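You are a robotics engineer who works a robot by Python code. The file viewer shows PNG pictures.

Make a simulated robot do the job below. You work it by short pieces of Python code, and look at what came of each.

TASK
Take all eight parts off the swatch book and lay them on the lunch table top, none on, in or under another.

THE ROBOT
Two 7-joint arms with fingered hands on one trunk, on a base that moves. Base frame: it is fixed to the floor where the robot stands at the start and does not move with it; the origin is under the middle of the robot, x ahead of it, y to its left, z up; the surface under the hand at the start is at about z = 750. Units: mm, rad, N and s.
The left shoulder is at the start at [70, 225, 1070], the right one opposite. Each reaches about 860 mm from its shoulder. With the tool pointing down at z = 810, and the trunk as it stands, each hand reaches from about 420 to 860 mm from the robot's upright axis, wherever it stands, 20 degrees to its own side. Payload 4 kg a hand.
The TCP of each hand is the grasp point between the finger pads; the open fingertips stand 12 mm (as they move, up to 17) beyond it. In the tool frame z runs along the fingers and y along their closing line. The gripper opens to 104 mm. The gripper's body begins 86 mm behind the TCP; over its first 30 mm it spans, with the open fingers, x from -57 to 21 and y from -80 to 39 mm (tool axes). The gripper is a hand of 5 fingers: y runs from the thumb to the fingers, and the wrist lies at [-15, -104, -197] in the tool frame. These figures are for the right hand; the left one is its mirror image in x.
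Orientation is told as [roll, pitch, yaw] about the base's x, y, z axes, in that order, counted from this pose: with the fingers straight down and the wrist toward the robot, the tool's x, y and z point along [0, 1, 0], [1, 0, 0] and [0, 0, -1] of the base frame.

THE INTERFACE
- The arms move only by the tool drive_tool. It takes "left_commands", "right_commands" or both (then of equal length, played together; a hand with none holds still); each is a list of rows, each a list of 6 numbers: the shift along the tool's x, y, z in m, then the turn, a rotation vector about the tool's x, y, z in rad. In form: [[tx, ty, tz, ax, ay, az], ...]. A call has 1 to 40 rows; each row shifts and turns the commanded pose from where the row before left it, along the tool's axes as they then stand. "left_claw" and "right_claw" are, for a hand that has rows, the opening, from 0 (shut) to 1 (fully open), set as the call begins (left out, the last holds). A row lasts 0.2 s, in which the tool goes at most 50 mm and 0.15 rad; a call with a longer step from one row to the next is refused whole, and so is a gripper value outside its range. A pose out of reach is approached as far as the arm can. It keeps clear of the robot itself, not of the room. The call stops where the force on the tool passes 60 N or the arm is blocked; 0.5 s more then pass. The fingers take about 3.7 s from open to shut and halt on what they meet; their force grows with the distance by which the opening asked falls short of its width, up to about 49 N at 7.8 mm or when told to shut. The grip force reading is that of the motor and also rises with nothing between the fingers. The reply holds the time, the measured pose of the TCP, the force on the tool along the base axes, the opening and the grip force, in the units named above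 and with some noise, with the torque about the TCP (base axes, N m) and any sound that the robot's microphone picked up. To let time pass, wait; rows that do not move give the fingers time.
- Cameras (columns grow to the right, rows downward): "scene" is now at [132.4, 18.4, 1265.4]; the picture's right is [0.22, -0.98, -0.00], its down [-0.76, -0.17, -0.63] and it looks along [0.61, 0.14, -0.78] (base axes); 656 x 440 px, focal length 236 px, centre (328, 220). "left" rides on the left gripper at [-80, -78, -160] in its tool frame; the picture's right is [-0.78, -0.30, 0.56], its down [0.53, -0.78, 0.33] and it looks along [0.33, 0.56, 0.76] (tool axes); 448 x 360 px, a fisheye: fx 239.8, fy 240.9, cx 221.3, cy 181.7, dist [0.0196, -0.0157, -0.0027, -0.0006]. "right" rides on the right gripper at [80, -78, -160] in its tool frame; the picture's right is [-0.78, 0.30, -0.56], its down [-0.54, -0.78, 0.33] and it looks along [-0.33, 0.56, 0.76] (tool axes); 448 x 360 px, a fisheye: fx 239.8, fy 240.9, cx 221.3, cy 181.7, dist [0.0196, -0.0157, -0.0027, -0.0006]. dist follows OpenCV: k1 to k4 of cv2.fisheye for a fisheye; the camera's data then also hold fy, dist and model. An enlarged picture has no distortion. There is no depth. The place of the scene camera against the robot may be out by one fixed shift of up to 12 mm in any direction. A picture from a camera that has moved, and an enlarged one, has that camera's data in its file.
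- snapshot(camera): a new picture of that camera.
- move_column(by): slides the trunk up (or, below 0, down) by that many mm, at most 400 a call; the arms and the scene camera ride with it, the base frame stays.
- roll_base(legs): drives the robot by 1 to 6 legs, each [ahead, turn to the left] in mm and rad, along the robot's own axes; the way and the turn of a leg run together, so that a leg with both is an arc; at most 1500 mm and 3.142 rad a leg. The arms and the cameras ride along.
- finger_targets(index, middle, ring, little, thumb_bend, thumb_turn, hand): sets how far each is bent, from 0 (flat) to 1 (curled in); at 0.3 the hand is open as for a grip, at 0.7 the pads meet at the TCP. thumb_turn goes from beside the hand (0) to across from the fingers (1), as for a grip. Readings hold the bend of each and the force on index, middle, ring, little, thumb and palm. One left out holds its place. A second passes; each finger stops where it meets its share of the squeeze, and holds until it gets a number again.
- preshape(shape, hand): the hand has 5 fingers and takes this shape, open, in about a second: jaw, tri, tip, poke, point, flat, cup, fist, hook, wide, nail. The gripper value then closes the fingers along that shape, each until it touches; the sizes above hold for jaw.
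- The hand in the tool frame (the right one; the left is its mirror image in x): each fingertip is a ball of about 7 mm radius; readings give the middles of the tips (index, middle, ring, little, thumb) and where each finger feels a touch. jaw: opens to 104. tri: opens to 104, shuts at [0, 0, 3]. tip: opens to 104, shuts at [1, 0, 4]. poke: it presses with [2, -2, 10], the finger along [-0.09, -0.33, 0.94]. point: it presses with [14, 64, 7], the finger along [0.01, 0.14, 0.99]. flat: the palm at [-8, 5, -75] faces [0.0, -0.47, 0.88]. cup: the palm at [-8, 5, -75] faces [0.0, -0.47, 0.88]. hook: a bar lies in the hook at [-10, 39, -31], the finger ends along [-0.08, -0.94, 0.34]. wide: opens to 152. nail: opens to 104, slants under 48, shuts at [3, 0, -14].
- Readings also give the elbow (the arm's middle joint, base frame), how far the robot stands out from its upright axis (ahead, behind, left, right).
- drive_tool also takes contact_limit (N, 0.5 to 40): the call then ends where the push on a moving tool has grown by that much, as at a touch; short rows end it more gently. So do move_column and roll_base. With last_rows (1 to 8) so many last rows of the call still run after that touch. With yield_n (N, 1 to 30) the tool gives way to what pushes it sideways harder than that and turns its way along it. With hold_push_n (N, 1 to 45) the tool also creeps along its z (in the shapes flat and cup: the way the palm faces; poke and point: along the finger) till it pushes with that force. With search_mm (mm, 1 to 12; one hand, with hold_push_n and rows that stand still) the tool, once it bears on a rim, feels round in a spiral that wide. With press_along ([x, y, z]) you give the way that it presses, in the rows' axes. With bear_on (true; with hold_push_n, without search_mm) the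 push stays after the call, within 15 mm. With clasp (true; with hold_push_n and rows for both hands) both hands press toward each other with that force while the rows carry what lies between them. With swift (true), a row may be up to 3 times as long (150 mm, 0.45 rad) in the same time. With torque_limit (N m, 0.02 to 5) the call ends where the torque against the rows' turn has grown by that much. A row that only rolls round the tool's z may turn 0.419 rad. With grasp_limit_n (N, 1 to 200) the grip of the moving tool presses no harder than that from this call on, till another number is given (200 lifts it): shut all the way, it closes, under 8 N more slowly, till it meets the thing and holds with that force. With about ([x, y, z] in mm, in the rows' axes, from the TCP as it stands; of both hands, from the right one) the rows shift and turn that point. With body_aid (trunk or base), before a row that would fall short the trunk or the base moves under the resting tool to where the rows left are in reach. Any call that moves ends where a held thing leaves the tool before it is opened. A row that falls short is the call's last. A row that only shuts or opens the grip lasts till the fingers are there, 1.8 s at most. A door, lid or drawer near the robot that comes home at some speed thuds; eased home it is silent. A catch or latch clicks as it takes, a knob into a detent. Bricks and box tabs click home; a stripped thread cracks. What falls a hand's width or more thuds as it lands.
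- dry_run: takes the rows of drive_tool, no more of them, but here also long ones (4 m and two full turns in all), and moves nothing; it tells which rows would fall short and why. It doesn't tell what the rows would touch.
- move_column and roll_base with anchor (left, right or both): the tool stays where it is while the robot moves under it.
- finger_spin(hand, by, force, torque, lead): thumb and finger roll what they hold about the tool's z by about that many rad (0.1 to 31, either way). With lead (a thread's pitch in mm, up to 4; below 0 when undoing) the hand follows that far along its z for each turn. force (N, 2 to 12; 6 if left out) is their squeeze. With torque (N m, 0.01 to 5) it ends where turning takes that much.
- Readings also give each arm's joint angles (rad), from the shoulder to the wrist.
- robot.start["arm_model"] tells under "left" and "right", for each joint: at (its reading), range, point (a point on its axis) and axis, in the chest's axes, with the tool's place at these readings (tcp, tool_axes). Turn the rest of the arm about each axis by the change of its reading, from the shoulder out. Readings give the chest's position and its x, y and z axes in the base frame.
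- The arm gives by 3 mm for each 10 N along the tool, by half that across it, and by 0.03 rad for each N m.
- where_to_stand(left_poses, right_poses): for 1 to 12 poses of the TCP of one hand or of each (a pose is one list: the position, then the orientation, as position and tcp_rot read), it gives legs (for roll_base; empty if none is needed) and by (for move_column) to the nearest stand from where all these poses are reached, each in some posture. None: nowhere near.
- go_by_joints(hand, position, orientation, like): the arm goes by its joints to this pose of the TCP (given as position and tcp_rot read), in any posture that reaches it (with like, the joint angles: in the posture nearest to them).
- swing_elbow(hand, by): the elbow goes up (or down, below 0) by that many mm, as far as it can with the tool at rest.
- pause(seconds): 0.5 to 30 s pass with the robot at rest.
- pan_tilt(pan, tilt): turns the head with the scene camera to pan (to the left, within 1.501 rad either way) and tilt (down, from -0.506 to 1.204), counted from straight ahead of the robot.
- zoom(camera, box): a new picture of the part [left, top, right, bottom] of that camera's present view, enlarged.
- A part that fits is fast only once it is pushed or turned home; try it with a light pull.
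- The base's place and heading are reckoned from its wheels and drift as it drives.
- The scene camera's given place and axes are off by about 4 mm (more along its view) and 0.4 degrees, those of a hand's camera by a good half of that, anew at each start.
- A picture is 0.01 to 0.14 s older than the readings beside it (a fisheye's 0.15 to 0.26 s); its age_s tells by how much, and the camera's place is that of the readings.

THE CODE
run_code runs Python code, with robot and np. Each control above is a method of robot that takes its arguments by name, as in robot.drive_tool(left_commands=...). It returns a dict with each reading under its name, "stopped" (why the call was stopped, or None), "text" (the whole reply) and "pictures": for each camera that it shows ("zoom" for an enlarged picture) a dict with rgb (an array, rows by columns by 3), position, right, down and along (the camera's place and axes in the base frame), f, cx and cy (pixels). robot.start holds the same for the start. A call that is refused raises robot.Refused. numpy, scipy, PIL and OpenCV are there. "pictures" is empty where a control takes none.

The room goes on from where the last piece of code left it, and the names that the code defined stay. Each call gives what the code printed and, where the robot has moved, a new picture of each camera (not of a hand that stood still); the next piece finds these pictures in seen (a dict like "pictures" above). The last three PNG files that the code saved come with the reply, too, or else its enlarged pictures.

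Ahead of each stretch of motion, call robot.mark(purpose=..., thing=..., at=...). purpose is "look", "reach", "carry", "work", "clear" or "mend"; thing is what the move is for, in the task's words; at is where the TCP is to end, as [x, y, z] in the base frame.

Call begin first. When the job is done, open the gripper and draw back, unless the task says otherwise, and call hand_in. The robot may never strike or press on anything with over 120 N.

Request:
begin()

```text
The code runs in /workdir/runs/start0.
time_s: 0.0
left_position: [579.7, 191.8, 984.9]
left_tcp_rot: [0.001, -0.001, -0.001]
left_ft_force: [-0.2, 0.5, -0.3]
left_wrist_torque: [-0.04, 0.02, -0.02]
left_grip_width: 103.6
left_finger_force: 0.1
left_shape: jaw
left_bend: [0.3, 0.3, 0.3, 0.3, 0.3, 0.97]
left_finger forces: [0.0, 0.0, 0.0, 0.0, 0.1, 0.0]
left_fingertips: [[-6.0, 57.9, 3.3], [10.8, 59.1, 3.9], [28.5, 60.4, 0.2], [42.8, 56.5, -18.5], [-0.2, -59.1, 2.3]]
left_joint angles: [1.072, 0.417, -0.443, 1.834, 0.599, -2.009, 0.565]
left_elbow: [347.1, 348.3, 937.7]
right_position: [548.2, -267.8, 1022.7]
right_tcp_rot: [0.0, 0.0, 0.001]
right_ft_force: [-0.9, 0.2, 0.5]
right_wrist_torque: [0.0, 0.0, -0.01]
right_grip_width: 103.5
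right_finger_force: 0.1
right_shape: jaw
right_bend: [0.3, 0.3, 0.3, 0.3, 0.3, 0.97]
right_finger forces: [0.0, 0.0, 0.0, 0.1, 0.0, 0.0]
right_fingertips: [[6.3, 57.2, 2.8], [-11.0, 58.6, 3.5], [-28.1, 58.9, 0.4], [-43.0, 56.9, -19.3], [-0.2, -59.2, 2.0]]
right_joint angles: [1.4, 0.93, -0.848, 1.892, -1.997, 1.723, -2.386]
right_elbow: [275.3, -479.7, 1048.6]
trunk travel left (down, up): [-565.0, 375.0]
robot x, y, heading: [1.8, -1.0, -0.001]
stands out: [656.0, 270.0, 425.0, 561.0]
chest position: [-0.3, -0.1, 1069.8]
chest axes: [[1.0, 0.0, -0.0002], [0.0, 1.0, 0.0], [0.0002, 0.0, 1.0]]
head pan, tilt: [0.222, 0.894]
at 0 s; pictures: scene, right, left
```

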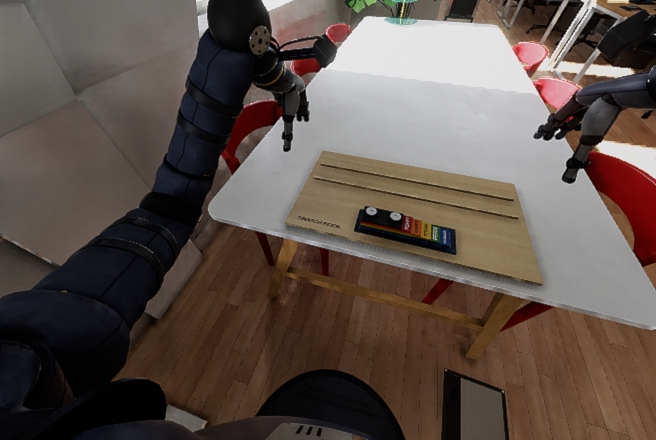

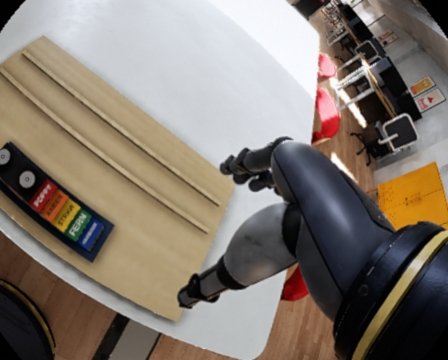

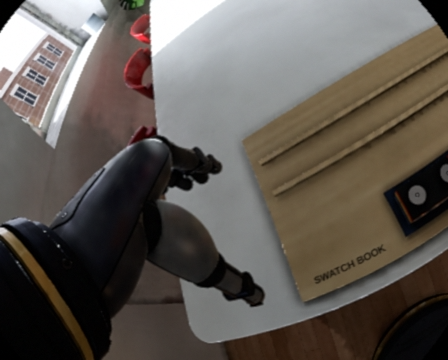

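```python
from PIL import Image
import json
def save(p,name):
    Image.fromarray(p['rgb']).save(name)
z1=robot.zoom(camera='scene',box=[345,190,465,270])
p=z1['pictures']['zoom']; print({k:v for k,v in p.items() if k!='rgb'}, p['rgb'].shape)
z2=robot.zoom(camera='right',box=[0,130,130,270])
z3=robot.zoom(camera='left',box=[368,150,448,240])
print(z1['text'])
print(robot.start.keys())
print(robot.start['arm_model'])
```

```text
{'position': array([ 132.4,   18.4, 1265.4]), 'right': array([ 2.190e-01, -9.757e-01, -1.000e-04]), 'down': array([-0.7604, -0.1706, -0.6267]), 'along': array([ 0.6114,  0.1373, -0.7793]), 'f': 1292.6, 'cx': -92.9, 'cy': 165.3, 'age_s': 0.04} (440, 656, 3)
5.47 times; it has an f, cx and cy of its own
dict_keys(['stopped', 'text', 'time_s', 'left_position', 'left_tcp_rot', 'left_ft_force', 'left_wrist_torque', 'left_grip_width', 'left_finger_force', 'left_shape', 'left_bend', 'left_finger forces', 'left_fingertips', 'left_joint angles', 'left_elbow', 'right_position', 'right_tcp_rot', 'right_ft_force', 'right_wrist_torque', 'right_grip_width', 'right_finger_force', 'right_shape', 'right_bend', 'right_finger forces', 'right_fingertips', 'right_joint angles', 'right_elbow', 'trunk travel left (down, up)', 'robot x, y, heading', 'stands out', 'chest position', 'chest axes', 'head pan, tilt', 'pictures', 'arm_model'])
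{'left': {'at': [1.07128, 0.41644, -0.44366, 1.83434, 0.59795, -2.00922, 0.56461], 'range': [[-1.15192, 2.96706], [-0.40143, 2.56563], [-2.56563, 2.56563], [0.03491, 2.51327], [-2.86234, 2.86234], [-2.00713, 2.00713], [-3.00197, 3.00197]], 'point': [[69.8, 155.1, 0.1], [69.8, 225.1, 0.1], [149.3, 265.1, -43.3], [346.5, 350.7, -130.2], [400.3, 308.4, -55.7], [475.2, 206.3, 112.8], [508.3, 206.3, 68.9]], 'axis': [[0.0, -1.0, 0.0], [0.4788, 0.0, 0.8779], [-0.8029, -0.4044, 0.4379], [0.1152, -0.826, -0.5517], [-0.3555, 0.4844, -0.7994], [-0.4271, -0.8449, -0.3221], [-0.6019, -0.0002, 0.7986]], 'slides': [False, False, False, False, False, False, False], 'tcp': [579.7, 191.3, -84.4], 'tool_axes': [[-0.0003, 1.0, 0.0], [1.0, 0.0003, 0.0], [0.0, 0.0, -1.0]]}, 'right': {'at': [1.39975, 0.93078, -0.84788, 1.89141, -1.99648, 1.72194, -2.38656], 'range': [[-1.15192, 2.96706], [-0.40143, 2.56563], [-2.56563, 2.56563], [0.03491, 2.51327], [-2.86234, 2.86234], [-2.00713, 2.00713], [-3.00197, 3.00197]], 'point': [[69.8, -154.9, 0.1], [69.8, -224.9, 0.1], [128.1, -304.4, -10.0], [278.1, -480.7, -22.4], [341.7, -425.9, 34.0], [443.7, -283.0, 150.8], [476.8, -283.0, 106.8]], 'axis': [[0.0, -1.0, 0.0], [-0.17, 0.0, -0.9854], [0.5884, -0.8021, -0.1015], [-0.3955, -0.3951, 0.8292], [0.4839, 0.6777, 0.5537], [-0.5477, 0.728, -0.4124], [0.6019, 0.0005, -0.7985]], 'slides': [False, False, False, False, False, False, False], 'tcp': [548.2, -267.9, -46.5], 'tool_axes': [[-0.0007, 1.0, 0.0001], [1.0, 0.0007, 0.0002], [0.0002, 0.0001, -1.0]]}}
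at 0 s; pictures: 002_zoom.png, 003_zoom.png, 004_zoom.png
```

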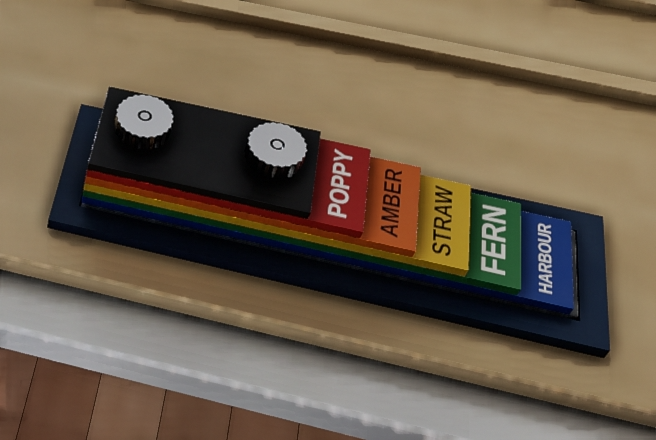

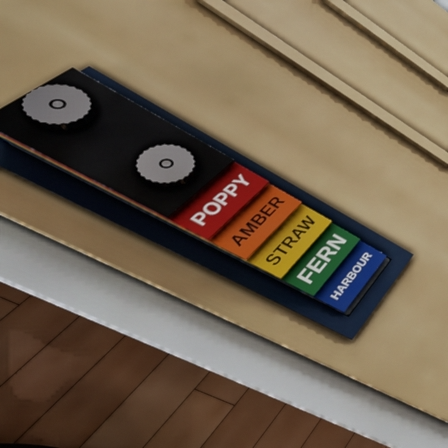

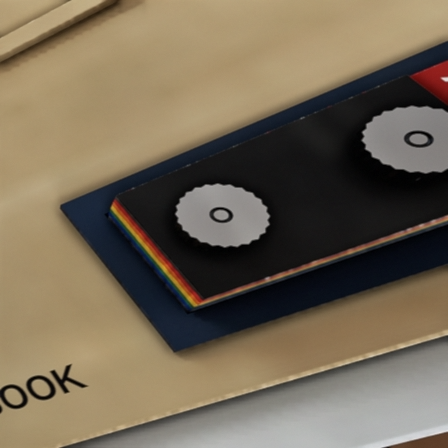

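```python
Z={}
Z['s1']=robot.zoom(camera='scene',box=[350,195,420,242])['pictures']['zoom']
Z['s2']=robot.zoom(camera='scene',box=[400,210,470,257])['pictures']['zoom']
Z['s3']=robot.zoom(camera='scene',box=[270,130,570,300])['pictures']['zoom']
for k in Z: print(k,{a:b for a,b in Z[k].items() if a!='rgb'},Z[k]['rgb'].shape)
for z in (z2,z3): print({a:b for a,b in z['pictures']['zoom'].items() if a!='rgb'})
for k,v in robot.start['pictures'].items(): print(k,{a:b for a,b in v.items() if a!='rgb'})
```

```text
s1 {'position': array([ 132.4,   18.4, 1265.4]), 'right': array([ 2.190e-01, -9.757e-01, -1.000e-04]), 'down': array([-0.7604, -0.1706, -0.6267]), 'along': array([ 0.6114,  0.1373, -0.7793]), 'f': 2213.6, 'cx': -205.6, 'cy': 234.0, 'age_s': 0.04} (440, 656, 3)
s2 {'position': array([ 132.4,   18.4, 1265.4]), 'right': array([ 2.190e-01, -9.757e-01, -1.000e-04]), 'down': array([-0.7604, -0.1706, -0.6267]), 'along': array([ 0.6114,  0.1373, -0.7793]), 'f': 2213.6, 'cx': -673.7, 'cy': 93.6, 'age_s': 0.04} (440, 656, 3)
s3 {'position': array([ 132.4,   18.4, 1265.4]), 'right': array([ 2.190e-01, -9.757e-01, -1.000e-04]), 'down': array([-0.7604, -0.1706, -0.6267]), 'along': array([ 0.6114,  0.1373, -0.7793]), 'f': 517.0, 'cx': 126.8, 'cy': 230.9, 'age_s': 0.04} (440, 656, 3)
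{'position': array([ 472. , -186.2, 1184.5]), 'right': array([ 0.2967, -0.776 ,  0.5565]), 'down': array([-0.7763, -0.5354, -0.3326]), 'along': array([ 0.5561, -0.3334, -0.7613]), 'f': 438.2, 'cx': 623.1, 'cy': 168.7, 'age_s': 0.2}
{'position': array([ 502.4,  111.4, 1147. ]), 'right': array([-0.2961, -0.7759, -0.557 ]), 'down': array([-0.7772,  0.5347, -0.3317]), 'along': array([ 0.5552,  0.3347, -0.7614]), 'f': 614.6, 'cx': -429.3, 'cy': 171.2, 'age_s': 0.234}
scene {'position': array([ 132.4,   18.4, 1265.4]), 'right': array([ 2.190e-01, -9.757e-01, -1.000e-04]), 'down': array([-0.7604, -0.1706, -0.6267]), 'along': array([ 0.6114,  0.1373, -0.7793]), 'f': 236.4, 'cx': 328.0, 'cy': 220.0, 'age_s': 0.04}
right {'position': array([ 472. , -186.2, 1184.5]), 'right': array([ 0.2967, -0.776 ,  0.5565]), 'down': array([-0.7763, -0.5354, -0.3326]), 'along': array([ 0.5561, -0.3334, -0.7613]), 'f': 239.8, 'cx': 221.3, 'cy': 181.7, 'fy': 240.9, 'dist': array([ 0.0196, -0.0157, -0.0027, -0.0006]), 'model': 'fisheye', 'age_s': 0.2}
left {'position': array([ 502.4,  111.4, 1147. ]), 'right': array([-0.2961, -0.7759, -0.557 ]), 'down': array([-0.7772,  0.5347, -0.3317]), 'along': array([ 0.5552,  0.3347, -0.7614]), 'f': 239.8, 'cx': 221.3, 'cy': 181.7, 'fy': 240.9, 'dist': array([ 0.0196, -0.0157, -0.0027, -0.0006]), 'model': 'fisheye', 'age_s': 0.234}
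at 0 s; pictures: 005_zoom.png, 006_zoom.png, 007_zoom.png
```

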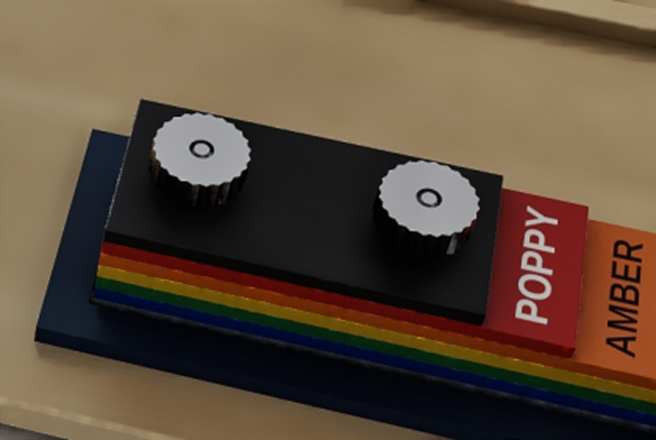

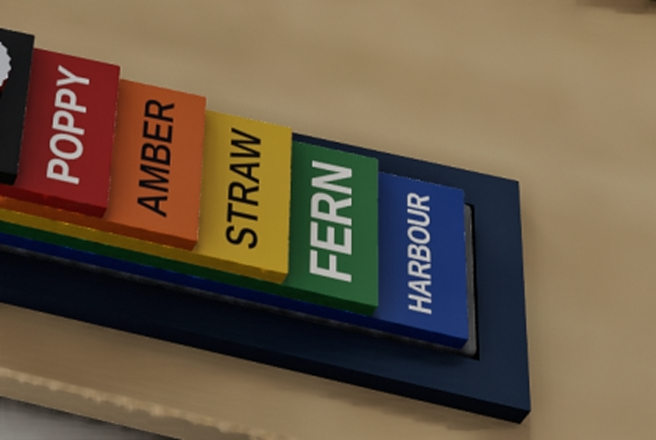

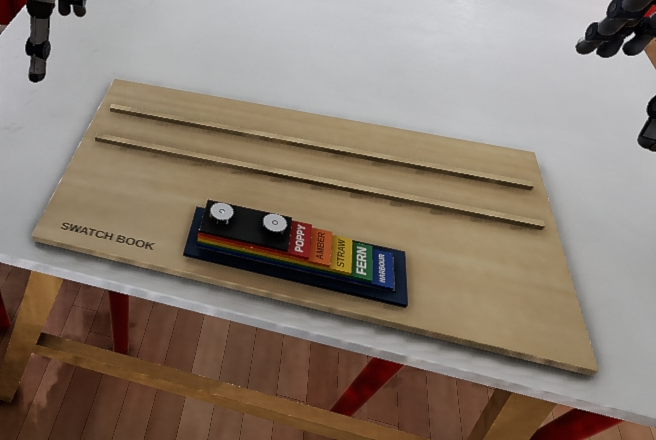

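```python
import cv2
def ray(p,u,v):
    if p.get('model')=='fisheye':
        K=np.array([[p['f'],0,p['cx']],[0,p['fy'],p['cy']],[0,0,1]])
        x,y=cv2.fisheye.undistortPoints(np.array([[[u,v]]],float),K,np.array(p['dist']))[0,0]
    else:
        x,y=(u-p['cx'])/p['f'],(v-p['cy'])/p['f']
    d=x*np.array(p['right'])+y*np.array(p['down'])+np.array(p['along'])
    return np.array(p['position'],float),d/np.linalg.norm(d)
def tri(*obs):
    A=np.zeros((3,3));b=np.zeros(3);rs=[]
    for p,u,v in obs:
        o,d=ray(p,u,v);M=np.eye(3)-np.outer(d,d);A+=M;b+=M@o;rs.append((o,M))
    X=np.linalg.solve(A,b)
    return X.round(1),[round(float(np.linalg.norm(M@(X-o))),1) for o,M in rs]
def onz(p,u,v,z):
    o,d=ray(p,u,v);return (o+d*(z-o[2])/d[2])
def proj(p,X):
    X=np.atleast_2d(X)-np.array(p['position'])
    c=np.stack([X@p['right'],X@p['down'],X@p['along']],1)
    if p.get('model')=='fisheye':
        K=np.array([[p['f'],0,p['cx']],[0,p['fy'],p['cy']],[0,0,1]])
        return cv2.fisheye.distortPoints((c[:,:2]/c[:,2:])[None],K,np.array(p['dist']))[0]
    return c[:,:2]/c[:,2:]*p['f']+[p['cx'],p['cy']]
S0=z1['pictures']['zoom'];R0=z2['pictures']['zoom'];L0=z3['pictures']['zoom']
print('nutL',tri((Z['s1'],201,148),(R0,57,104),(L0,221,215)), tri((R0,57,104),(L0,221,215)))
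print('nutR',tri((Z['s1'],429,197),(R0,166,163),(L0,418,139)),tri((R0,166,163),(L0,418,139)))
print('cover far left',tri((Z['s1'],141,99),(R0,73,68),(L0,116,198)),tri((R0,73,68),(L0,116,198)))
print('cover near left',tri((Z['s1'],105,231),(L0,204,298)))
print('cover far right',tri((Z['s1'],503,175),(R0,234,160),(L0,408,74)),tri((R0,234,160),(L0,408,74)))
print('cover near right',tri((Z['s1'],486,314),(R0,172,217)))
print('blue far right',tri((Z['s2'],464,188),(R0,388,259)))
print('blue near right',tri((Z['s2'],467,338),(R0,345,311)))
print('nest far right',tri((Z['s2'],519,181),(R0,413,253)))
print('nest near right',tri((Z['s2'],530,410),(R0,352,341)))
print('nest far left',tri((Z['s1'],93,129),(L0,60,206),(R0,87,66)))
print('nest near left',tri((Z['s1'],36,332),(L0,176,351)))
```

```text
nutL (array([545.3,   2.1, 813.6]), [6.3, 5.0, 2.4]) (array([546.1,   4.7, 819.4]), [0.8, 0.8])
nutR (array([541.7, -58. , 813.1]), [7.2, 5.7, 2.4]) (array([542.7, -54.1, 818.8]), [0.5, 0.5])
cover far left (array([570.9,  20.3, 801.1]), [6.2, 4.6, 2.2]) (array([571.4,  22.8, 806.1]), [0.4, 0.4])
cover near left (array([525.7,  19.8, 788.7]), [1.1, 1.1])
cover far right (array([564.9, -79.6, 801.1]), [7.3, 5.8, 2.4]) (array([565.6, -75.5, 806.9]), [0.4, 0.4])
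cover near right (array([514.5, -77.8, 801.6]), [6.0, 6.0])
blue far right (array([ 553.7, -201. ,  778.9]), [6.1, 6.1])
blue near right (array([ 506.5, -197.4,  775.5]), [7.5, 7.5])
nest far right (array([ 566.9, -217.4,  772.1]), [8.5, 8.5])
nest near right (array([ 490.7, -213.6,  770.1]), [7.2, 7.2])
nest far left (array([584.4,  32.8, 771.1]), [6.7, 2.7, 5.0])
nest near left (array([512.8,  34.2, 754.4]), [1.1, 1.1])
at 0 s; pictures: none, as the robot has not moved
```

```python
Z['l1']=robot.zoom(camera='left',box=[230,110,350,210])['pictures']['zoom']
Z['l2']=robot.zoom(camera='left',box=[270,220,400,330])['pictures']['zoom']
Z['r1']=robot.zoom(camera='right',box=[0,20,100,110])['pictures']['zoom']
```

```text
at 0 s; pictures: 008_zoom.png, 009_zoom.png, 010_zoom.png
```

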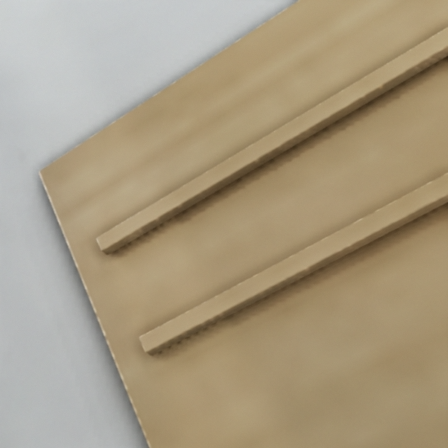

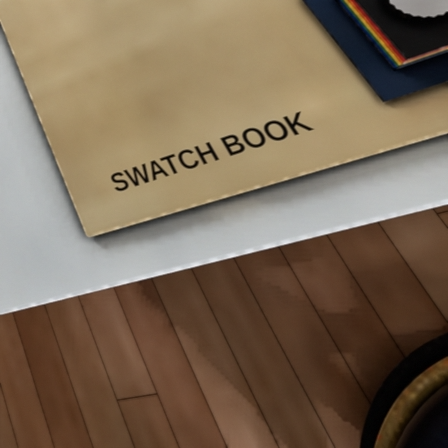

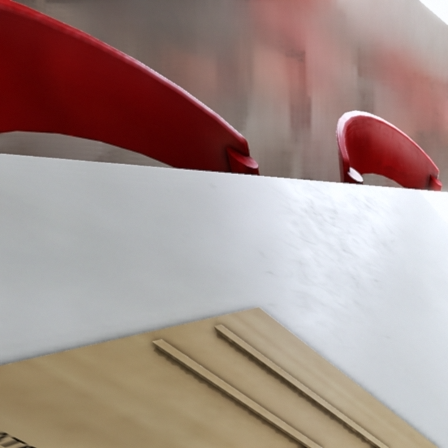

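```python
Z['r2']=robot.zoom(camera='right',box=[160,160,260,250])['pictures']['zoom']
Z['r3']=robot.zoom(camera='right',box=[50,195,120,265])['pictures']['zoom']
Z['r4']=robot.zoom(camera='right',box=[0,138,70,208])['pictures']['zoom']
```

```text
at 0 s; pictures: 011_zoom.png, 012_zoom.png, 013_zoom.png
```

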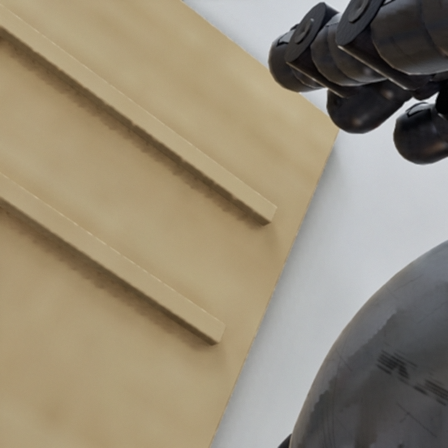

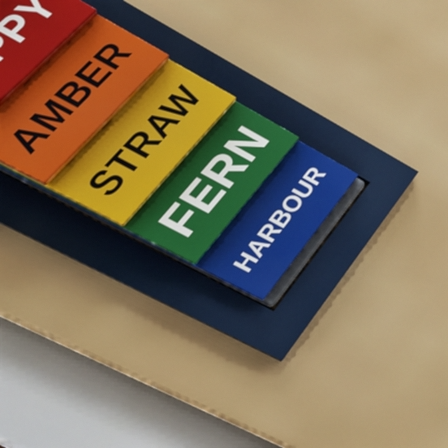

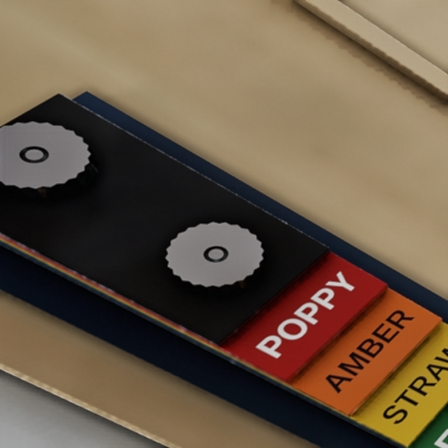

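```python
from scipy.optimize import least_squares
from scipy.spatial.transform import Rotation as Rot
s1,s2,s3,l1,l2,r1,r2,r3,r4=[Z[k] for k in 's1 s2 s3 l1 l2 r1 r2 r3 r4'.split()]
OBS={
'nutL':[('s',s1,201,148),('r',r4,34,154.5),('l',L0,221.5,215)],
'nutR':[('s',s1,429,197),('r',r4,215,254),('l',L0,418.5,139)],
'covFL':[('s',s1,141,99),('r',r4,60,94),('l',L0,116,198)],
'covNL':[('s',s1,105,231),('l',L0,204,298)],
'covFR':[('s',s1,503,175),('r',r4,328,250),('l',L0,408,74)],
'covNR':[('s',s1,486,314),('r',r4,222,342)],
'redFR':[('s',s1,588,206),('r',r4,388,286)],
'redNR':[('s',s1,575,346),('r',r4,285,379)],
'ambFR':[('s',s2,205,96),('r',r3,167,54)],
'ambNR':[('s',s2,196,240),('r',r3,47,180)],
'yelFR':[('s',s2,292,126),('r',r3,235,97)],
'yelNR':[('s',s2,287,273),('r',r3,123,224)],
'grnFR':[('s',s2,378,158),('r',r3,299,138)],
'grnNR':[('s',s2,377,306),('r',r3,195,264)],
'bluFR':[('s',s2,464,188),('r',r3,359,176)],
'bluNR':[('s',s2,467,338),('r',r3,262,301)],
'nestFR':[('s',s2,519,181),('r',r3,418,172)],
'nestNR':[('s',s2,530,410),('r',r3,281,361)],
'nestFL':[('s',s1,93,129),('l',L0,60,206),('r',r4,85,91)],
'nestNL':[('s',s1,36,332),('l',L0,176,351)],
'brdFL':[('s',s3,114,79),('l',l1,40,172),('r',r1,258,307)],
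'brdNL':[('s',s3,31,238),('l',l2,87,236)],
'rail2L':[('s',s3,111,104),('l',l1,96,237),('r',r1,221,324)],
'rail1L':[('s',s3,97,135),('l',l1,140,336),('r',r1,160,339)],
'rail2R':[('s',s3,533,183),('r',r2,277,207)],
'rail1R':[('s',s3,545,221),('r',r2,225,323)],
}
def adj(p,dp,dr):
    q=dict(p);R=Rot.from_rotvec(dr).as_matrix()
    q['position']=np.array(p['position'])+dp
    for k in('right','down','along'):q[k]=R@np.array(p[k])
    return q
names=list(OBS)
X0=np.array([tri(*[(p,u,v) for c,p,u,v in OBS[n]])[0] for n in names])
def res(x):
    C={c:x[6*i:6*i+6] for i,c in enumerate('srl')};X=x[18:].reshape(-1,3);r=[]
    for n,P in zip(names,X):
        for c,p,u,v in OBS[n]:
            q=adj(p,C[c][:3],C[c][3:]);r+=list((proj(q,P)[0]-[u,v])/1.0)
    r+=list(C['s'][:3]/8)+list(C['s'][3:]/0.006)
    for c in 'rl': r+=list(C[c][:3]/1.8)+list(C[c][3:]/0.004)
    return np.array(r)
sol=least_squares(res,np.r_[np.zeros(18),X0.ravel()],loss='soft_l1')
print(sol.x[:18].reshape(3,6).round(4),np.abs(sol.fun).max(),np.sqrt((sol.fun**2).mean()))
P=dict(zip(names,sol.x[18:].reshape(-1,3)))
for n in names:print(n,P[n].round(1))
CAL={c:sol.x[6*i:6*i+6] for i,c in enumerate('srl')}
sc=adj(robot.start['pictures']['scene'],CAL['s'][:3],CAL['s'][3:])
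for n,(u,v) in dict(tNL=(208,214),tN=(430,270),tNR=(655,324),tL=(300,100),tFL=(365,16),tFR=(498,25),tR=(620,230)).items():print(n,onz(sc,u,v,750).round())
s3c=adj(s3,CAL['s'][:3],CAL['s'][3:])
print(onz(s3c,535,152,P['brdFL'][2]),onz(s3c,598,371,P['brdFL'][2]))
```

```text
[[ 1.45876e+01  2.35090e+00 -6.58440e+00  5.60000e-03 -6.00000e-04
   3.50000e-03]
 [-1.72700e-01 -6.18100e-01 -4.14400e-01 -3.10000e-03 -9.00000e-04
  -5.50000e-03]
 [-1.84200e-01  4.87300e-01  7.10900e-01 -1.00000e-04  1.60000e-03
   2.50000e-03]] 2.5616730740974845 0.5437462781379561
nutL [547.1   3.7 815.9]
nutR [543.2 -55.6 815.8]
covFL [573.   21.7 803.1]
covNL [523.9  25.  803.3]
covFR [566.2 -76.9 803.7]
covNR [518.6 -74.1 802.5]
redFR [ 565.2 -100.8  797.9]
redNR [516.  -97.3 799. ]
ambFR [ 563.6 -124.2  793.5]
ambNR [ 515.1 -121.3  792.5]
yelFR [ 561.9 -148.2  789. ]
yelNR [ 512.9 -145.1  788.3]
grnFR [ 560.4 -172.2  783.5]
grnNR [ 511.1 -168.8  783.4]
bluFR [ 559.  -196.   778.7]
bluNR [ 509.4 -192.3  778.9]
nestFR [ 570.8 -213.8  771.8]
nestNR [ 495.4 -208.6  772.5]
nestFL [586.6  34.2 772.8]
nestNL [511.4  38.8 770.7]
brdFL [837.  201.4 765.1]
brdNL [502.1 224.9 760.5]
rail2L [763.8 187.2 773. ]
rail1L [692.8 190.8 774.3]
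rail2R [ 731.1 -391.8  765.5]
rail1R [ 658.8 -384.2  770. ]
tNL [494. 452. 750.]
tN [ 452. -153.  750.]
tNR [ 427. -592.  750.]
tL [1224.  404.  750.]
tFL [2942.  316.  750.]
tFR [2842. -784.  750.]
tR [ 683. -649.  750.]
[ 796.27610903 -410.75801538  765.10572951] [ 462.03404032 -388.78115792  765.10572951]
at 0 s; pictures: none, as the robot has not moved
```

```python
def ortho(p,z,xr,yr,s=1.0,grid=50):
    xs=np.arange(xr[1],xr[0],-1/s);ys=np.arange(yr[1],yr[0],-1/s)
    XX,YY=np.meshgrid(xs,ys,indexing='ij')
    uv=proj(p,np.stack([XX.ravel(),YY.ravel(),np.full(XX.size,z)],1)).reshape(XX.shape+(2,)).astype(np.float32)
    im=cv2.remap(np.ascontiguousarray(p['rgb']),uv[...,0],uv[...,1],cv2.INTER_CUBIC)
    if grid:
        ov=im.copy()
        for x in np.arange(np.ceil(xr[0]/grid)*grid,xr[1],grid):
            r=int(round((xr[1]-x)*s));cv2.line(ov,(0,r),(im.shape[1],r),(0,255,255),1);cv2.putText(im,str(int(x)),(2,r-2),0,0.4,(255,0,255),1);cv2.putText(ov,str(int(x)),(2,r-2),0,0.4,(255,0,255),1)
        for y in np.arange(np.ceil(yr[0]/grid)*grid,yr[1],grid):
            c=int(round((yr[1]-y)*s));cv2.line(ov,(c,0),(c,im.shape[0]),(0,255,255),1);cv2.putText(im,str(int(y)),(c+2,12),0,0.4,(255,0,255),1);cv2.putText(ov,str(int(y)),(c+2,12),0,0.4,(255,0,255),1)
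        im=cv2.addWeighted(im,0.7,ov,0.3,0)
    return im
sp=robot.start['pictures']
rc=adj(sp['right'],CAL['r'][:3],CAL['r'][3:]);lc=adj(sp['left'],CAL['l'][:3],CAL['l'][3:])
Image.fromarray(ortho(sc,752,(380,950),(-720,520),0.9)).save('o1.png')
Image.fromarray(ortho(rc,752,(380,950),(-720,0),1.2)).save('o2.png')
Image.fromarray(ortho(lc,752,(380,950),(-100,520),1.2)).save('o3.png')
```

```text
at 0 s; pictures: o1.png, o2.png, o3.png
```

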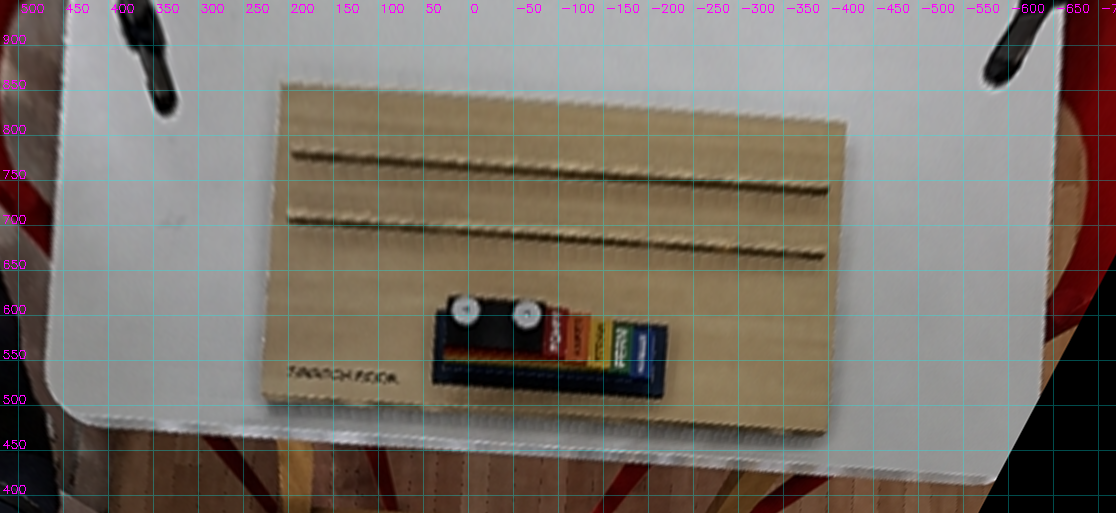

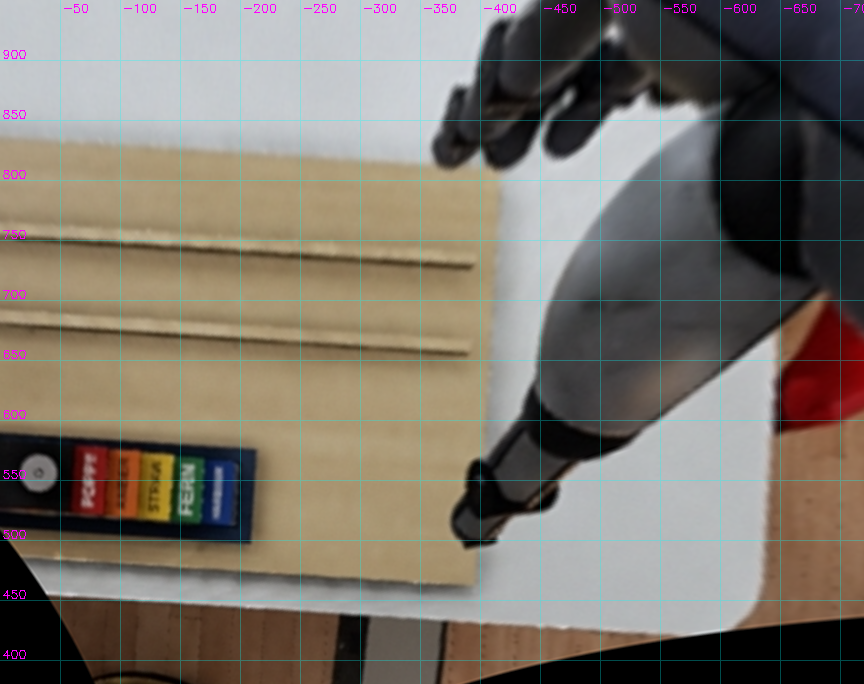

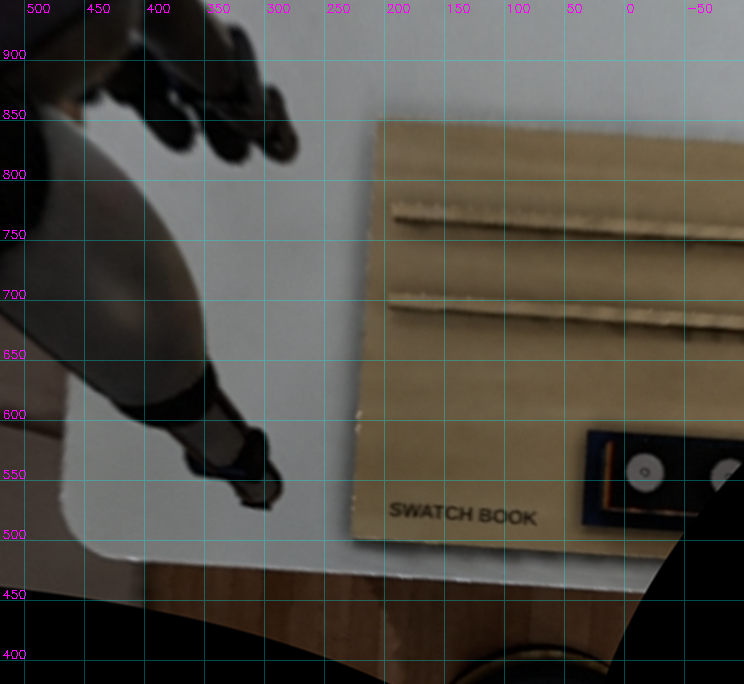

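```python
RZ0=np.array([[0,1,0],[1,0,0],[0,0,-1.]])
ST={'r':robot.start}
def Rm(rpy): return Rot.from_euler('xyz',rpy).as_matrix()@RZ0
def pose(h,r=None):
    r=r or ST['r'];return np.array(r[h+'_position'],float),Rm(r[h+'_tcp_rot'])
def rows_from(p0,R0,poses):
    rows=[];p,R=p0,R0
    for q,Q in poses:
        rows.append(list(R.T@(q-p)/1000)+list(Rot.from_matrix(R.T@Q).as_rotvec()));p,R=q,Q
    return [[float(a) for a in r] for r in rows]
def lin(p,R,q,Q,step=40,astep=0.12):
    q=np.array(q,float);w=Rot.from_matrix(R.T@Q).as_rotvec()
    n=int(max(1,np.ceil(np.linalg.norm(q-p)/step),np.ceil(np.linalg.norm(w)/astep)))
    return [(p+(q-p)*k/n,R@Rot.from_rotvec(w*k/n).as_matrix()) for k in range(1,n+1)]
def dry(h,wps):
    p,R=pose(h);ps=[(np.array(q,float),Rm(o)) for q,o in wps]
    return robot.dry_run(**{h+'_commands':rows_from(p,R,ps)})['text']
YAW=-0.065
o=[0,0,YAW]
print('L',dry('left',[([547,4,860],o),([547,4,812],o),([545,-26,805],o),([545,-50,795],o),([545,-50,860],o),([540,346,830],o),([540,346,760],o),([700,336,760],o),([780,330,760],o)]))
print('R',dry('right',[([543,-56,860],o),([543,-56,812],o),([547,4,812],o),([541,-85,780],o),([541,-85,860],o),([490,-515,830],o),([490,-515,760],o),([660,-525,760],o),([740,-530,760],o)]))
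for yw in(-0.6,-1.0,-1.63):
  print('R',yw,dry('right',[([541,-85,860],o),([600,-515,830],[0,0,yw]),([560,-460,760],[0,0,yw]),([560,-590,760],[0,0,yw]),([740,-530,760],[0,0,yw])]))
```

```text
L every row is in reach
left fingertips at the last pose, as now bent (base frame): [[837.0, 320.0, 757.0], [839.0, 337.0, 756.0], [841.0, 354.0, 760.0], [839.0, 369.0, 779.0], [721.0, 333.0, 758.0]]
R right hand would fall short: row 8, 9 (row 8: joint 7 at its end (1 is at the shoulder); short by 27.0 mm and 0.0 rad; no clear posture reaches the last pose from here; it does with the base 100.0 mm ahead and 0.0 to the left; it does with the tool turned by [-0.401, -0.349, 0.0] rad about the base axes; with body_aid the robot looks for a place from which the rows are in reach)
right fingertips at the last pose, as now bent (base frame): [[798.0, -528.0, 758.0], [798.0, -545.0, 757.0], [797.0, -562.0, 761.0], [794.0, -577.0, 780.0], [681.0, -526.0, 759.0]]
R -0.6 every row is in reach
right fingertips at the last pose, as now bent (base frame): [[791.0, -558.0, 758.0], [783.0, -573.0, 757.0], [773.0, -587.0, 761.0], [763.0, -598.0, 780.0], [691.0, -497.0, 759.0]]
R -1.0 right hand would fall short: row 5 (row 5: the arm is stretched; short by 14.0 mm and 0.0 rad; the last pose is in reach with the trunk moved by -100.0 mm; with body_aid the robot looks for a place from which the rows are in reach)
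right fingertips at the last pose, as now bent (base frame): [[777.0, -576.0, 758.0], [763.0, -586.0, 757.0], [749.0, -595.0, 761.0], [735.0, -601.0, 780.0], [708.0, -481.0, 759.0]]
R -1.63 right hand would fall short: row 5 (row 5: the arm is stretched; short by 75.0 mm and 0.0 rad; no clear posture reaches the last pose from here; it does with the base 200.0 mm ahead and 0.0 to the left; with body_aid the robot looks for a place from which the rows are in reach)
right fingertips at the last pose, as now bent (base frame): [[743.0, -589.0, 758.0], [726.0, -589.0, 757.0], [709.0, -588.0, 761.0], [694.0, -585.0, 780.0], [744.0, -471.0, 759.0]]
at 0 s; pictures: scene
```

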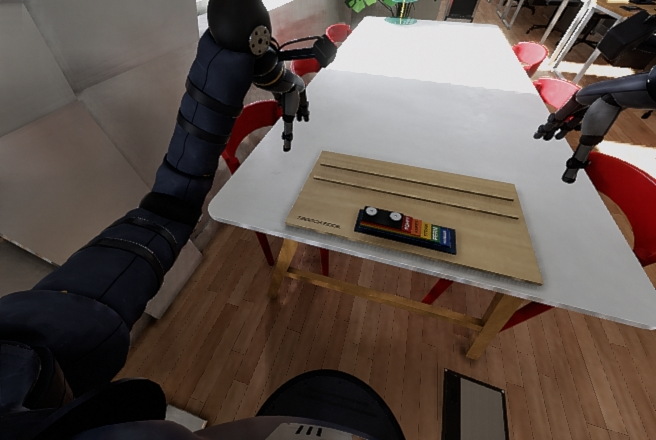

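```python
def path(p,R,wps,vmax=40,acc=14,blend=40,amax=0.11,v_end=None):
    """smooth poses through waypoints [(pos,rpy)], corners rounded, eased"""
    pts=[np.array(p,float)]+[np.array(q,float) for q,o in wps]
    rv=[np.zeros(3)]+[Rot.from_matrix(R.T@Rm(o)).as_rotvec() for q,o in wps]
    k=vmax/amax
    W=[np.r_[a,b*k] for a,b in zip(pts,rv)]
    D=[W[0]]
    for i in range(1,len(W)-1):
        a,b,c=W[i-1],W[i],W[i+1]
        la,lc_=np.linalg.norm((b-a)[:3]),np.linalg.norm((c-b)[:3])
        fa=min(0.5 if i>1 else 0.9,blend/max(la,1e-6));fc=min(0.5 if i<len(W)-2 else 0.9,blend/max(lc_,1e-6))
        A=b+(a-b)*fa;C=b+(c-b)*fc
        for t in np.linspace(0,1,15):D.append((1-t)**2*A+2*t*(1-t)*b+t*t*C)
    D.append(W[-1]);D=np.array(D)
    dd=np.diff(D,axis=0)
    s=np.r_[0,np.cumsum(np.maximum(np.linalg.norm(dd[:,:3],axis=1),np.linalg.norm(dd[:,3:],axis=1)))];L=s[-1]
    n=1
    while True:
        i=np.arange(n);v=np.minimum(vmax,np.minimum((i+0.7)*acc,(n-i-0.3)*acc))
        if v.sum()>=L:break
        n+=1
    ss=np.cumsum(v)*L/v.sum()
    out=[]
    for x in ss:
        w=np.array([np.interp(x,s,D[:,j]) for j in range(6)])
        out.append((w[:3],R@Rot.from_rotvec(w[3:]/k).as_matrix()))
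    return out
def show(h,r=None):
    r=r or ST['r']
    print(h,'t',r['time_s'],'stop',r['stopped'],'pos',r[h+'_position'],'rot',r[h+'_tcp_rot'],'F',r[h+'_ft_force'],'T',r[h+'_wrist_torque'],'w',r[h+'_grip_width'],'gf',r[h+'_finger_force'],r[h+'_finger forces'])
    print('   tips',r[h+'_fingertips'])
def tips(h,r=None):
    r=r or ST['r'];p,R=pose(h,r);return (p+np.array(r[h+'_fingertips'])@R.T).round(1)
CMD={h:pose(h) for h in('left','right')}
def drive(moves,claw={},pad=0,pk={},**kw):
    """moves: {hand:[(pos,rpy),...]}"""
    a={};ends={}
    for h,wps in moves.items():
        p,R=CMD[h]
        if wps:
            ps=path(p,R,wps,**pk);a[h]=rows_from(p,R,ps);ends[h]=ps[-1]
        else: a[h]=[];ends[h]=(p,R)
    n=max(len(v) for v in a.values())+pad
    args={h+'_commands':v+[[0.]*6]*(n-len(v)) for h,v in a.items()}
    for h,c in claw.items():args[h+'_claw']=c
    r=robot.drive_tool(**args,**kw);ST['r']=r
    for h in moves:
        CMD[h]=ends[h] if not r['stopped'] else pose(h,r)
        show(h,r)
    return r
robot.mark(purpose='reach',thing='right nut of the swatch book',at=[543,-56,820])
r=robot.preshape(shape='tip',hand='right');ST['r']=r;show('right')
r=drive({'right':[([543,-60,900],o),([543,-56,855],o)]},claw={'right':44/104})
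print(r['text'])
```

```text
right t 0.9 stop None pos [548.1, -267.8, 1022.8] rot [0.0, 0.0, 0.001] F [0.3, 0.6, 0.0] T [-0.02, -0.01, 0.01] w 103.4 gf 0.1 [0.0, 0.0, 0.0, 0.0, 0.0, 0.1]
   tips [[0.9, 57.4, 3.5], [-8.6, -3.1, -43.5], [-25.7, -7.7, -50.2], [-36.1, -8.3, -54.9], [-0.2, -59.2, 2.0]]
right t 3.3 stop None pos [544.2, -56.6, 856.6] rot [-0.004, 0.002, -0.06] F [-1.0, 0.8, -0.4] T [0.03, -0.01, 0.01] w 42.2 gf 0.1 [0.1, 0.0, 0.1, 0.0, 0.0, 0.0]
   tips [[0.0, 29.7, 3.6], [-9.0, -2.6, -46.4], [-25.5, -7.2, -55.2], [-35.5, -8.0, -60.5], [-0.1, -28.7, 3.4]]
time_s: 3.3
left_position: [579.9, 191.9, 984.7]
left_tcp_rot: [0.001, -0.001, -0.001]
left_ft_force: [0.3, -0.7, 0.1]
left_wrist_torque: [-0.04, 0.04, 0.0]
left_grip_width: 103.6
left_finger_force: 0.1
left_shape: jaw
left_bend: [0.3, 0.3, 0.3, 0.3, 0.3, 0.97]
left_finger forces: [0.0, 0.1, 0.1, 0.0, 0.0, 0.0]
left_fingertips: [[-6.0, 57.9, 3.3], [10.8, 59.1, 3.9], [28.5, 60.4, 0.2], [42.8, 56.5, -18.5], [-0.2, -59.1, 2.3]]
left_joint angles: [1.072, 0.417, -0.443, 1.834, 0.597, -2.009, 0.564]
left_elbow: [347.1, 348.3, 937.7]
right_position: [544.2, -56.6, 856.6]
right_tcp_rot: [-0.004, 0.002, -0.06]
right_ft_force: [-1.0, 0.8, -0.4]
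right_wrist_torque: [0.03, -0.01, 0.01]
right_grip_width: 42.2
right_finger_force: 0.1
right_shape: tip
right_bend: [0.53, 0.93, 0.95, 0.96, 0.54, 1.0]
right_finger forces: [0.1, 0.0, 0.1, 0.0, 0.0, 0.0]
right_fingertips: [[0.0, 29.7, 3.6], [-9.0, -2.6, -46.4], [-25.5, -7.2, -55.2], [-35.5, -8.0, -60.5], [-0.1, -28.7, 3.4]]
right_joint angles: [1.264, 0.468, -1.265, 1.911, -2.423, 1.684, -1.826]
right_elbow: [359.9, -355.4, 985.9]
right joints allow a turn about the tool's z of: [5.236, -1.047]
trunk travel left (down, up): [-565.0, 375.0]
robot x, y, heading: [1.8, -1.0, -0.001]
stands out: [656.0, 270.0, 425.0, 426.0]
chest position: [-0.3, -0.0, 1069.9]
chest axes: [[1.0, 0.0, -0.0002], [0.0, 1.0, -0.0001], [0.0002, 0.0001, 1.0]]
head pan, tilt: [0.222, 0.894]
at 3 s; pictures: scene, right
```

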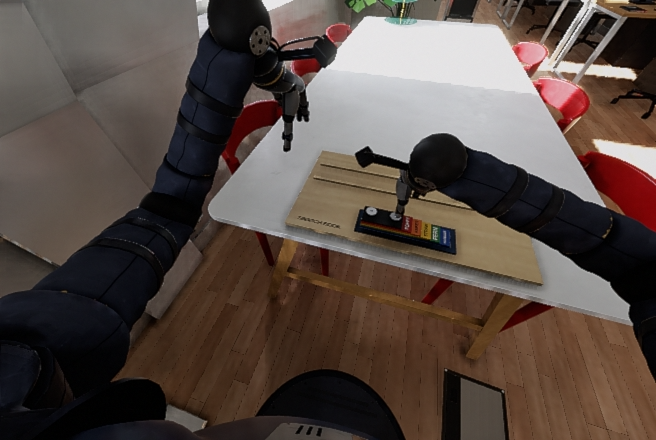

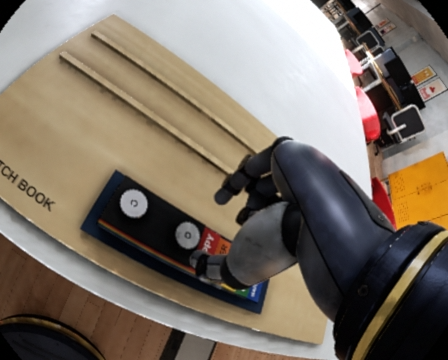

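```python
Z['r5']=robot.zoom(camera='right',box=[75,160,165,250])['pictures']['zoom']
Z['r6']=robot.zoom(camera='right',box=[160,185,250,285])['pictures']['zoom']
rr=robot.zoom(camera='right',box=[45,5,135,95]);Z['r7']=rr['pictures']['zoom']
print(rr.keys());print({a:b for a,b in Z['r6'].items() if a!='rgb'});print({a:b for a,b in seen['right'].items() if a!='rgb'})
print(tips('right'),proj(Z['r6'],tips('right')))
```

```text
dict_keys(['stopped', 'text', '2.30 times; it has an f, cx and cy of its own', 'pictures'])
{'position': array([ 472.2,   28.4, 1017.5]), 'right': array([ 0.2522, -0.7902,  0.5585]), 'down': array([-0.8074, -0.49  , -0.3288]), 'along': array([ 0.5335, -0.368 , -0.7616]), 'f': 989.6, 'cx': 298.0, 'cy': -13.6, 'age_s': 0.198}
{'position': array([ 472.2,   28.4, 1017.5]), 'right': array([ 0.2522, -0.7902,  0.5585]), 'down': array([-0.8074, -0.49  , -0.3288]), 'along': array([ 0.5335, -0.368 , -0.7616]), 'f': 239.8, 'cx': 221.3, 'cy': 181.7, 'fy': 240.9, 'dist': array([ 0.0196, -0.0157, -0.0027, -0.0006]), 'model': 'fisheye', 'age_s': 0.198}
[[573.8 -58.4 852.9]
 [541.2 -65.2 903. ]
 [535.6 -81.4 911.9]
 [534.2 -91.3 917.3]
 [515.5 -55.  853.3]] [[308.68544404  54.80765333]
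 [469.2181396  160.02082803]
 [578.11055857 225.29161708]
 [647.9589214  254.31080396]
 [215.65015381 317.8107166 ]]
at 3 s; pictures: 023_zoom.png, 024_zoom.png, 025_zoom.png
```

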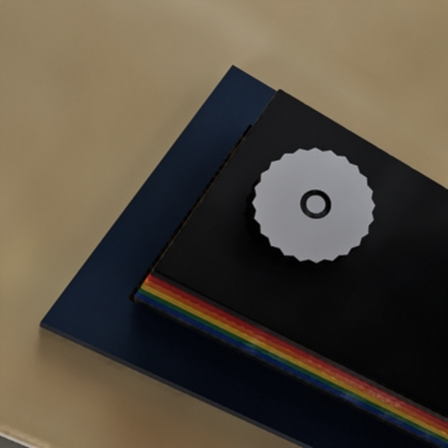

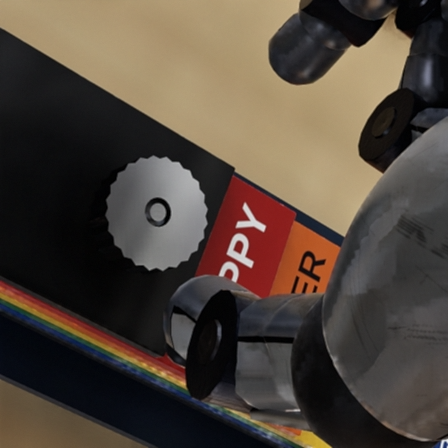

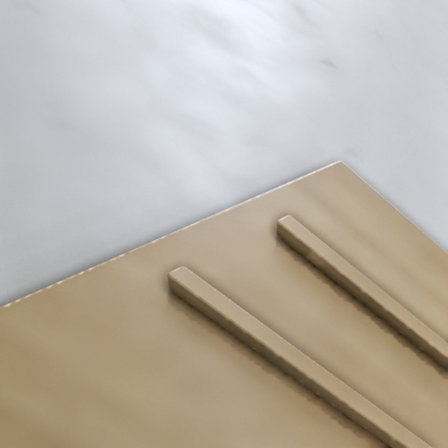

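```python
r5,r6,r7=Z['r5'],Z['r6'],Z['r7']
def blob(p,u,v,rad,thr=70):
    g=p['rgb'].astype(int).min(2);m=(g>thr).astype(np.uint8)
    yy,xx=np.mgrid[:m.shape[0],:m.shape[1]];m[(xx-u)**2+(yy-v)**2>rad**2]=0
    cs,_=cv2.findContours(m,cv2.RETR_EXTERNAL,cv2.CHAIN_APPROX_NONE);c=max(cs,key=cv2.contourArea)
    return cv2.fitEllipse(c),c[:,0]
e5,c5=blob(r5,314,205,75,55);e6,c6=blob(r6,157,213,62,50);print(e5,e6)
OBS['nutL'].append(('r',r5,*e5[0]));OBS['nutR'].append(('r',r6,*e6[0]))
OBS['covFL'].append(('r',r5,279,89));OBS['covNL'].append(('r',r5,154,269));OBS['covFR'].append(('r',r6,235,168))
OBS['nestFL'].append(('r',r5,233,65));OBS['nestNL'].append(('r',r5,40,323));OBS['redFR'].append(('r',r6,297,211))
OBS['brdFL'].append(('r',r7,340,161));OBS['rail2L'].append(('r',r7,289,214));OBS['rail1L'].append(('r',r7,184,266))
KN=[('r',r6,299,55,tips('right')[0]),('r',r6,203,314,tips('right')[4])]
def adjc(p,c):
    M=np.stack([p['right'],p['down'],p['along']],1);return adj(p,M@c[:3],M@c[3:])
def bundle(extra=None,pr=True):
    global P,CAL
    names=list(OBS)
    X0=np.array([tri(*[(p,u,v) for c,p,u,v in OBS[n]])[0] for n in names])
    def res(x):
        C={c:x[6*i:6*i+6] for i,c in enumerate('srl')};X=x[18:].reshape(-1,3);r=[];cache={}
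        def A(p,c):
            if id(p) not in cache:cache[id(p)]=adjc(p,C[c])
            return cache[id(p)]
        for n,Pt in zip(names,X):
            for c,p,u,v in OBS[n]: r+=list((proj(A(p,c),Pt)[0]-[u,v])/1.2)
        for c,p,u,v,Pt in KN: r+=list((proj(A(p,c),Pt)[0]-[u,v])/3)
        r+=list(C['s'][:3]/8)+list(C['s'][3:]/0.006)
        for c in 'rl': r+=list(C[c][:3]/1.8)+list(C[c][3:]/0.004)
        if extra: r+=extra(dict(zip(names,X)))
        return np.array(r)
    sol=least_squares(res,np.r_[np.zeros(18),X0.ravel()],loss='soft_l1',x_scale='jac')
    P=dict(zip(names,sol.x[18:].reshape(-1,3)));CAL={c:sol.x[6*i:6*i+6] for i,c in enumerate('srl')}
    np.set_printoptions(suppress=True)
    print(sol.x[:18].reshape(3,6).round(4),np.abs(sol.fun).max(),np.sqrt((sol.fun**2).mean()))
    if pr:
        for n in names:print(n,P[n].round(1))
bundle()
for p,c,n in((r5,c5,'nutL'),(r6,c6,'nutR')):
    q=adjc(p,CAL['r']);W=np.array([onz(q,u,v,P[n][2]) for u,v in c]);d=np.linalg.norm(W-W.mean(0),axis=1);print(n,W.mean(0),d.min(),d.mean(),d.max())
print(np.linalg.norm(P['nutL']-P['nutR']))
```

```text
((313.3615417480469, 204.63768005371094), (111.81749725341797, 120.11717987060547), 103.29683685302734) ((156.6100616455078, 212.64280700683594), (99.35603332519531, 113.14900207519531), 172.10702514648438)
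[[-2.3286 -4.1894 13.1169  0.0002 -0.0009 -0.01  ]
 [-0.0657 -0.7224 -1.3814 -0.004   0.0109 -0.0072]
 [ 0.2053  0.8569  1.007  -0.0079  0.0023 -0.0046]] 2.716794926062801 0.6056655952113448
nutL [546.2   3.2 812.5]
nutR [542.7 -56.6 812.9]
covFL [572.2  21.2 799.5]
covNL [523.   24.1 799.5]
covFR [566.2 -78.  800.8]
covNR [518.1 -75.5 799.8]
redFR [ 565.5 -102.3  795.4]
redNR [515.6 -98.9 796.5]
ambFR [ 563.7 -125.8  791.2]
ambNR [ 514.9 -123.2  790.2]
yelFR [ 562.2 -150.   786.9]
yelNR [ 512.7 -147.2  786.2]
grnFR [ 560.8 -174.3  781.7]
grnNR [ 511.  -171.2  781.5]
bluFR [ 559.5 -198.4  777. ]
bluNR [ 509.5 -194.9  777.2]
nestFR [ 571.5 -216.4  770.3]
nestNR [ 495.4 -211.4  770.9]
nestFL [585.8  33.3 769. ]
nestNL [510.4  37.7 766.5]
brdFL [837.4 203.  758.8]
brdNL [499.9 225.4 754.3]
rail2L [763.6 188.6 767. ]
rail1L [692.6 191.9 767.7]
rail2R [ 733.8 -394.9  766. ]
rail1R [ 660.9 -387.6  770.6]
nutL [546.04771071   3.34055173 812.49347578] 12.04318404977986 12.66146446026399 13.350268234416045
nutR [542.65650211 -56.6098044  812.85754771] 12.033211419745799 12.670837317639084 13.405424001275271
59.89135131840499
at 3 s; pictures: none, as the robot has not moved
```

```python
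robot.mark(purpose='reach',thing='right nut of the swatch book',at=[542.7,-56.6,812.5])
r=drive({'right':[([541.8,-56.2,811.2],o)]},pk=dict(vmax=12,acc=5),contact_limit=4)
print(tips('right'))
Z['a']=robot.zoom(camera='right',box=[160,175,270,285])['pictures']['zoom']
```

```text
right t 5.7 stop None pos [542.2, -56.1, 811.9] rot [-0.004, 0.005, -0.068] F [1.1, 0.2, -0.1] T [0.0, 0.0, 0.04] w 42.2 gf 0.0 [0.1, 0.0, 0.0, 0.1, 0.0, 0.0]
   tips [[0.0, 29.7, 3.6], [-9.0, -2.6, -46.4], [-25.5, -7.2, -55.2], [-35.5, -8.0, -60.5], [-0.1, -28.7, 3.4]]
[[571.8 -58.1 808.2]
 [539.2 -64.7 858.3]
 [533.6 -80.9 867.2]
 [532.1 -90.8 872.6]
 [513.5 -54.3 808.6]]
at 6 s; pictures: scene, right, 027_zoom.png
```

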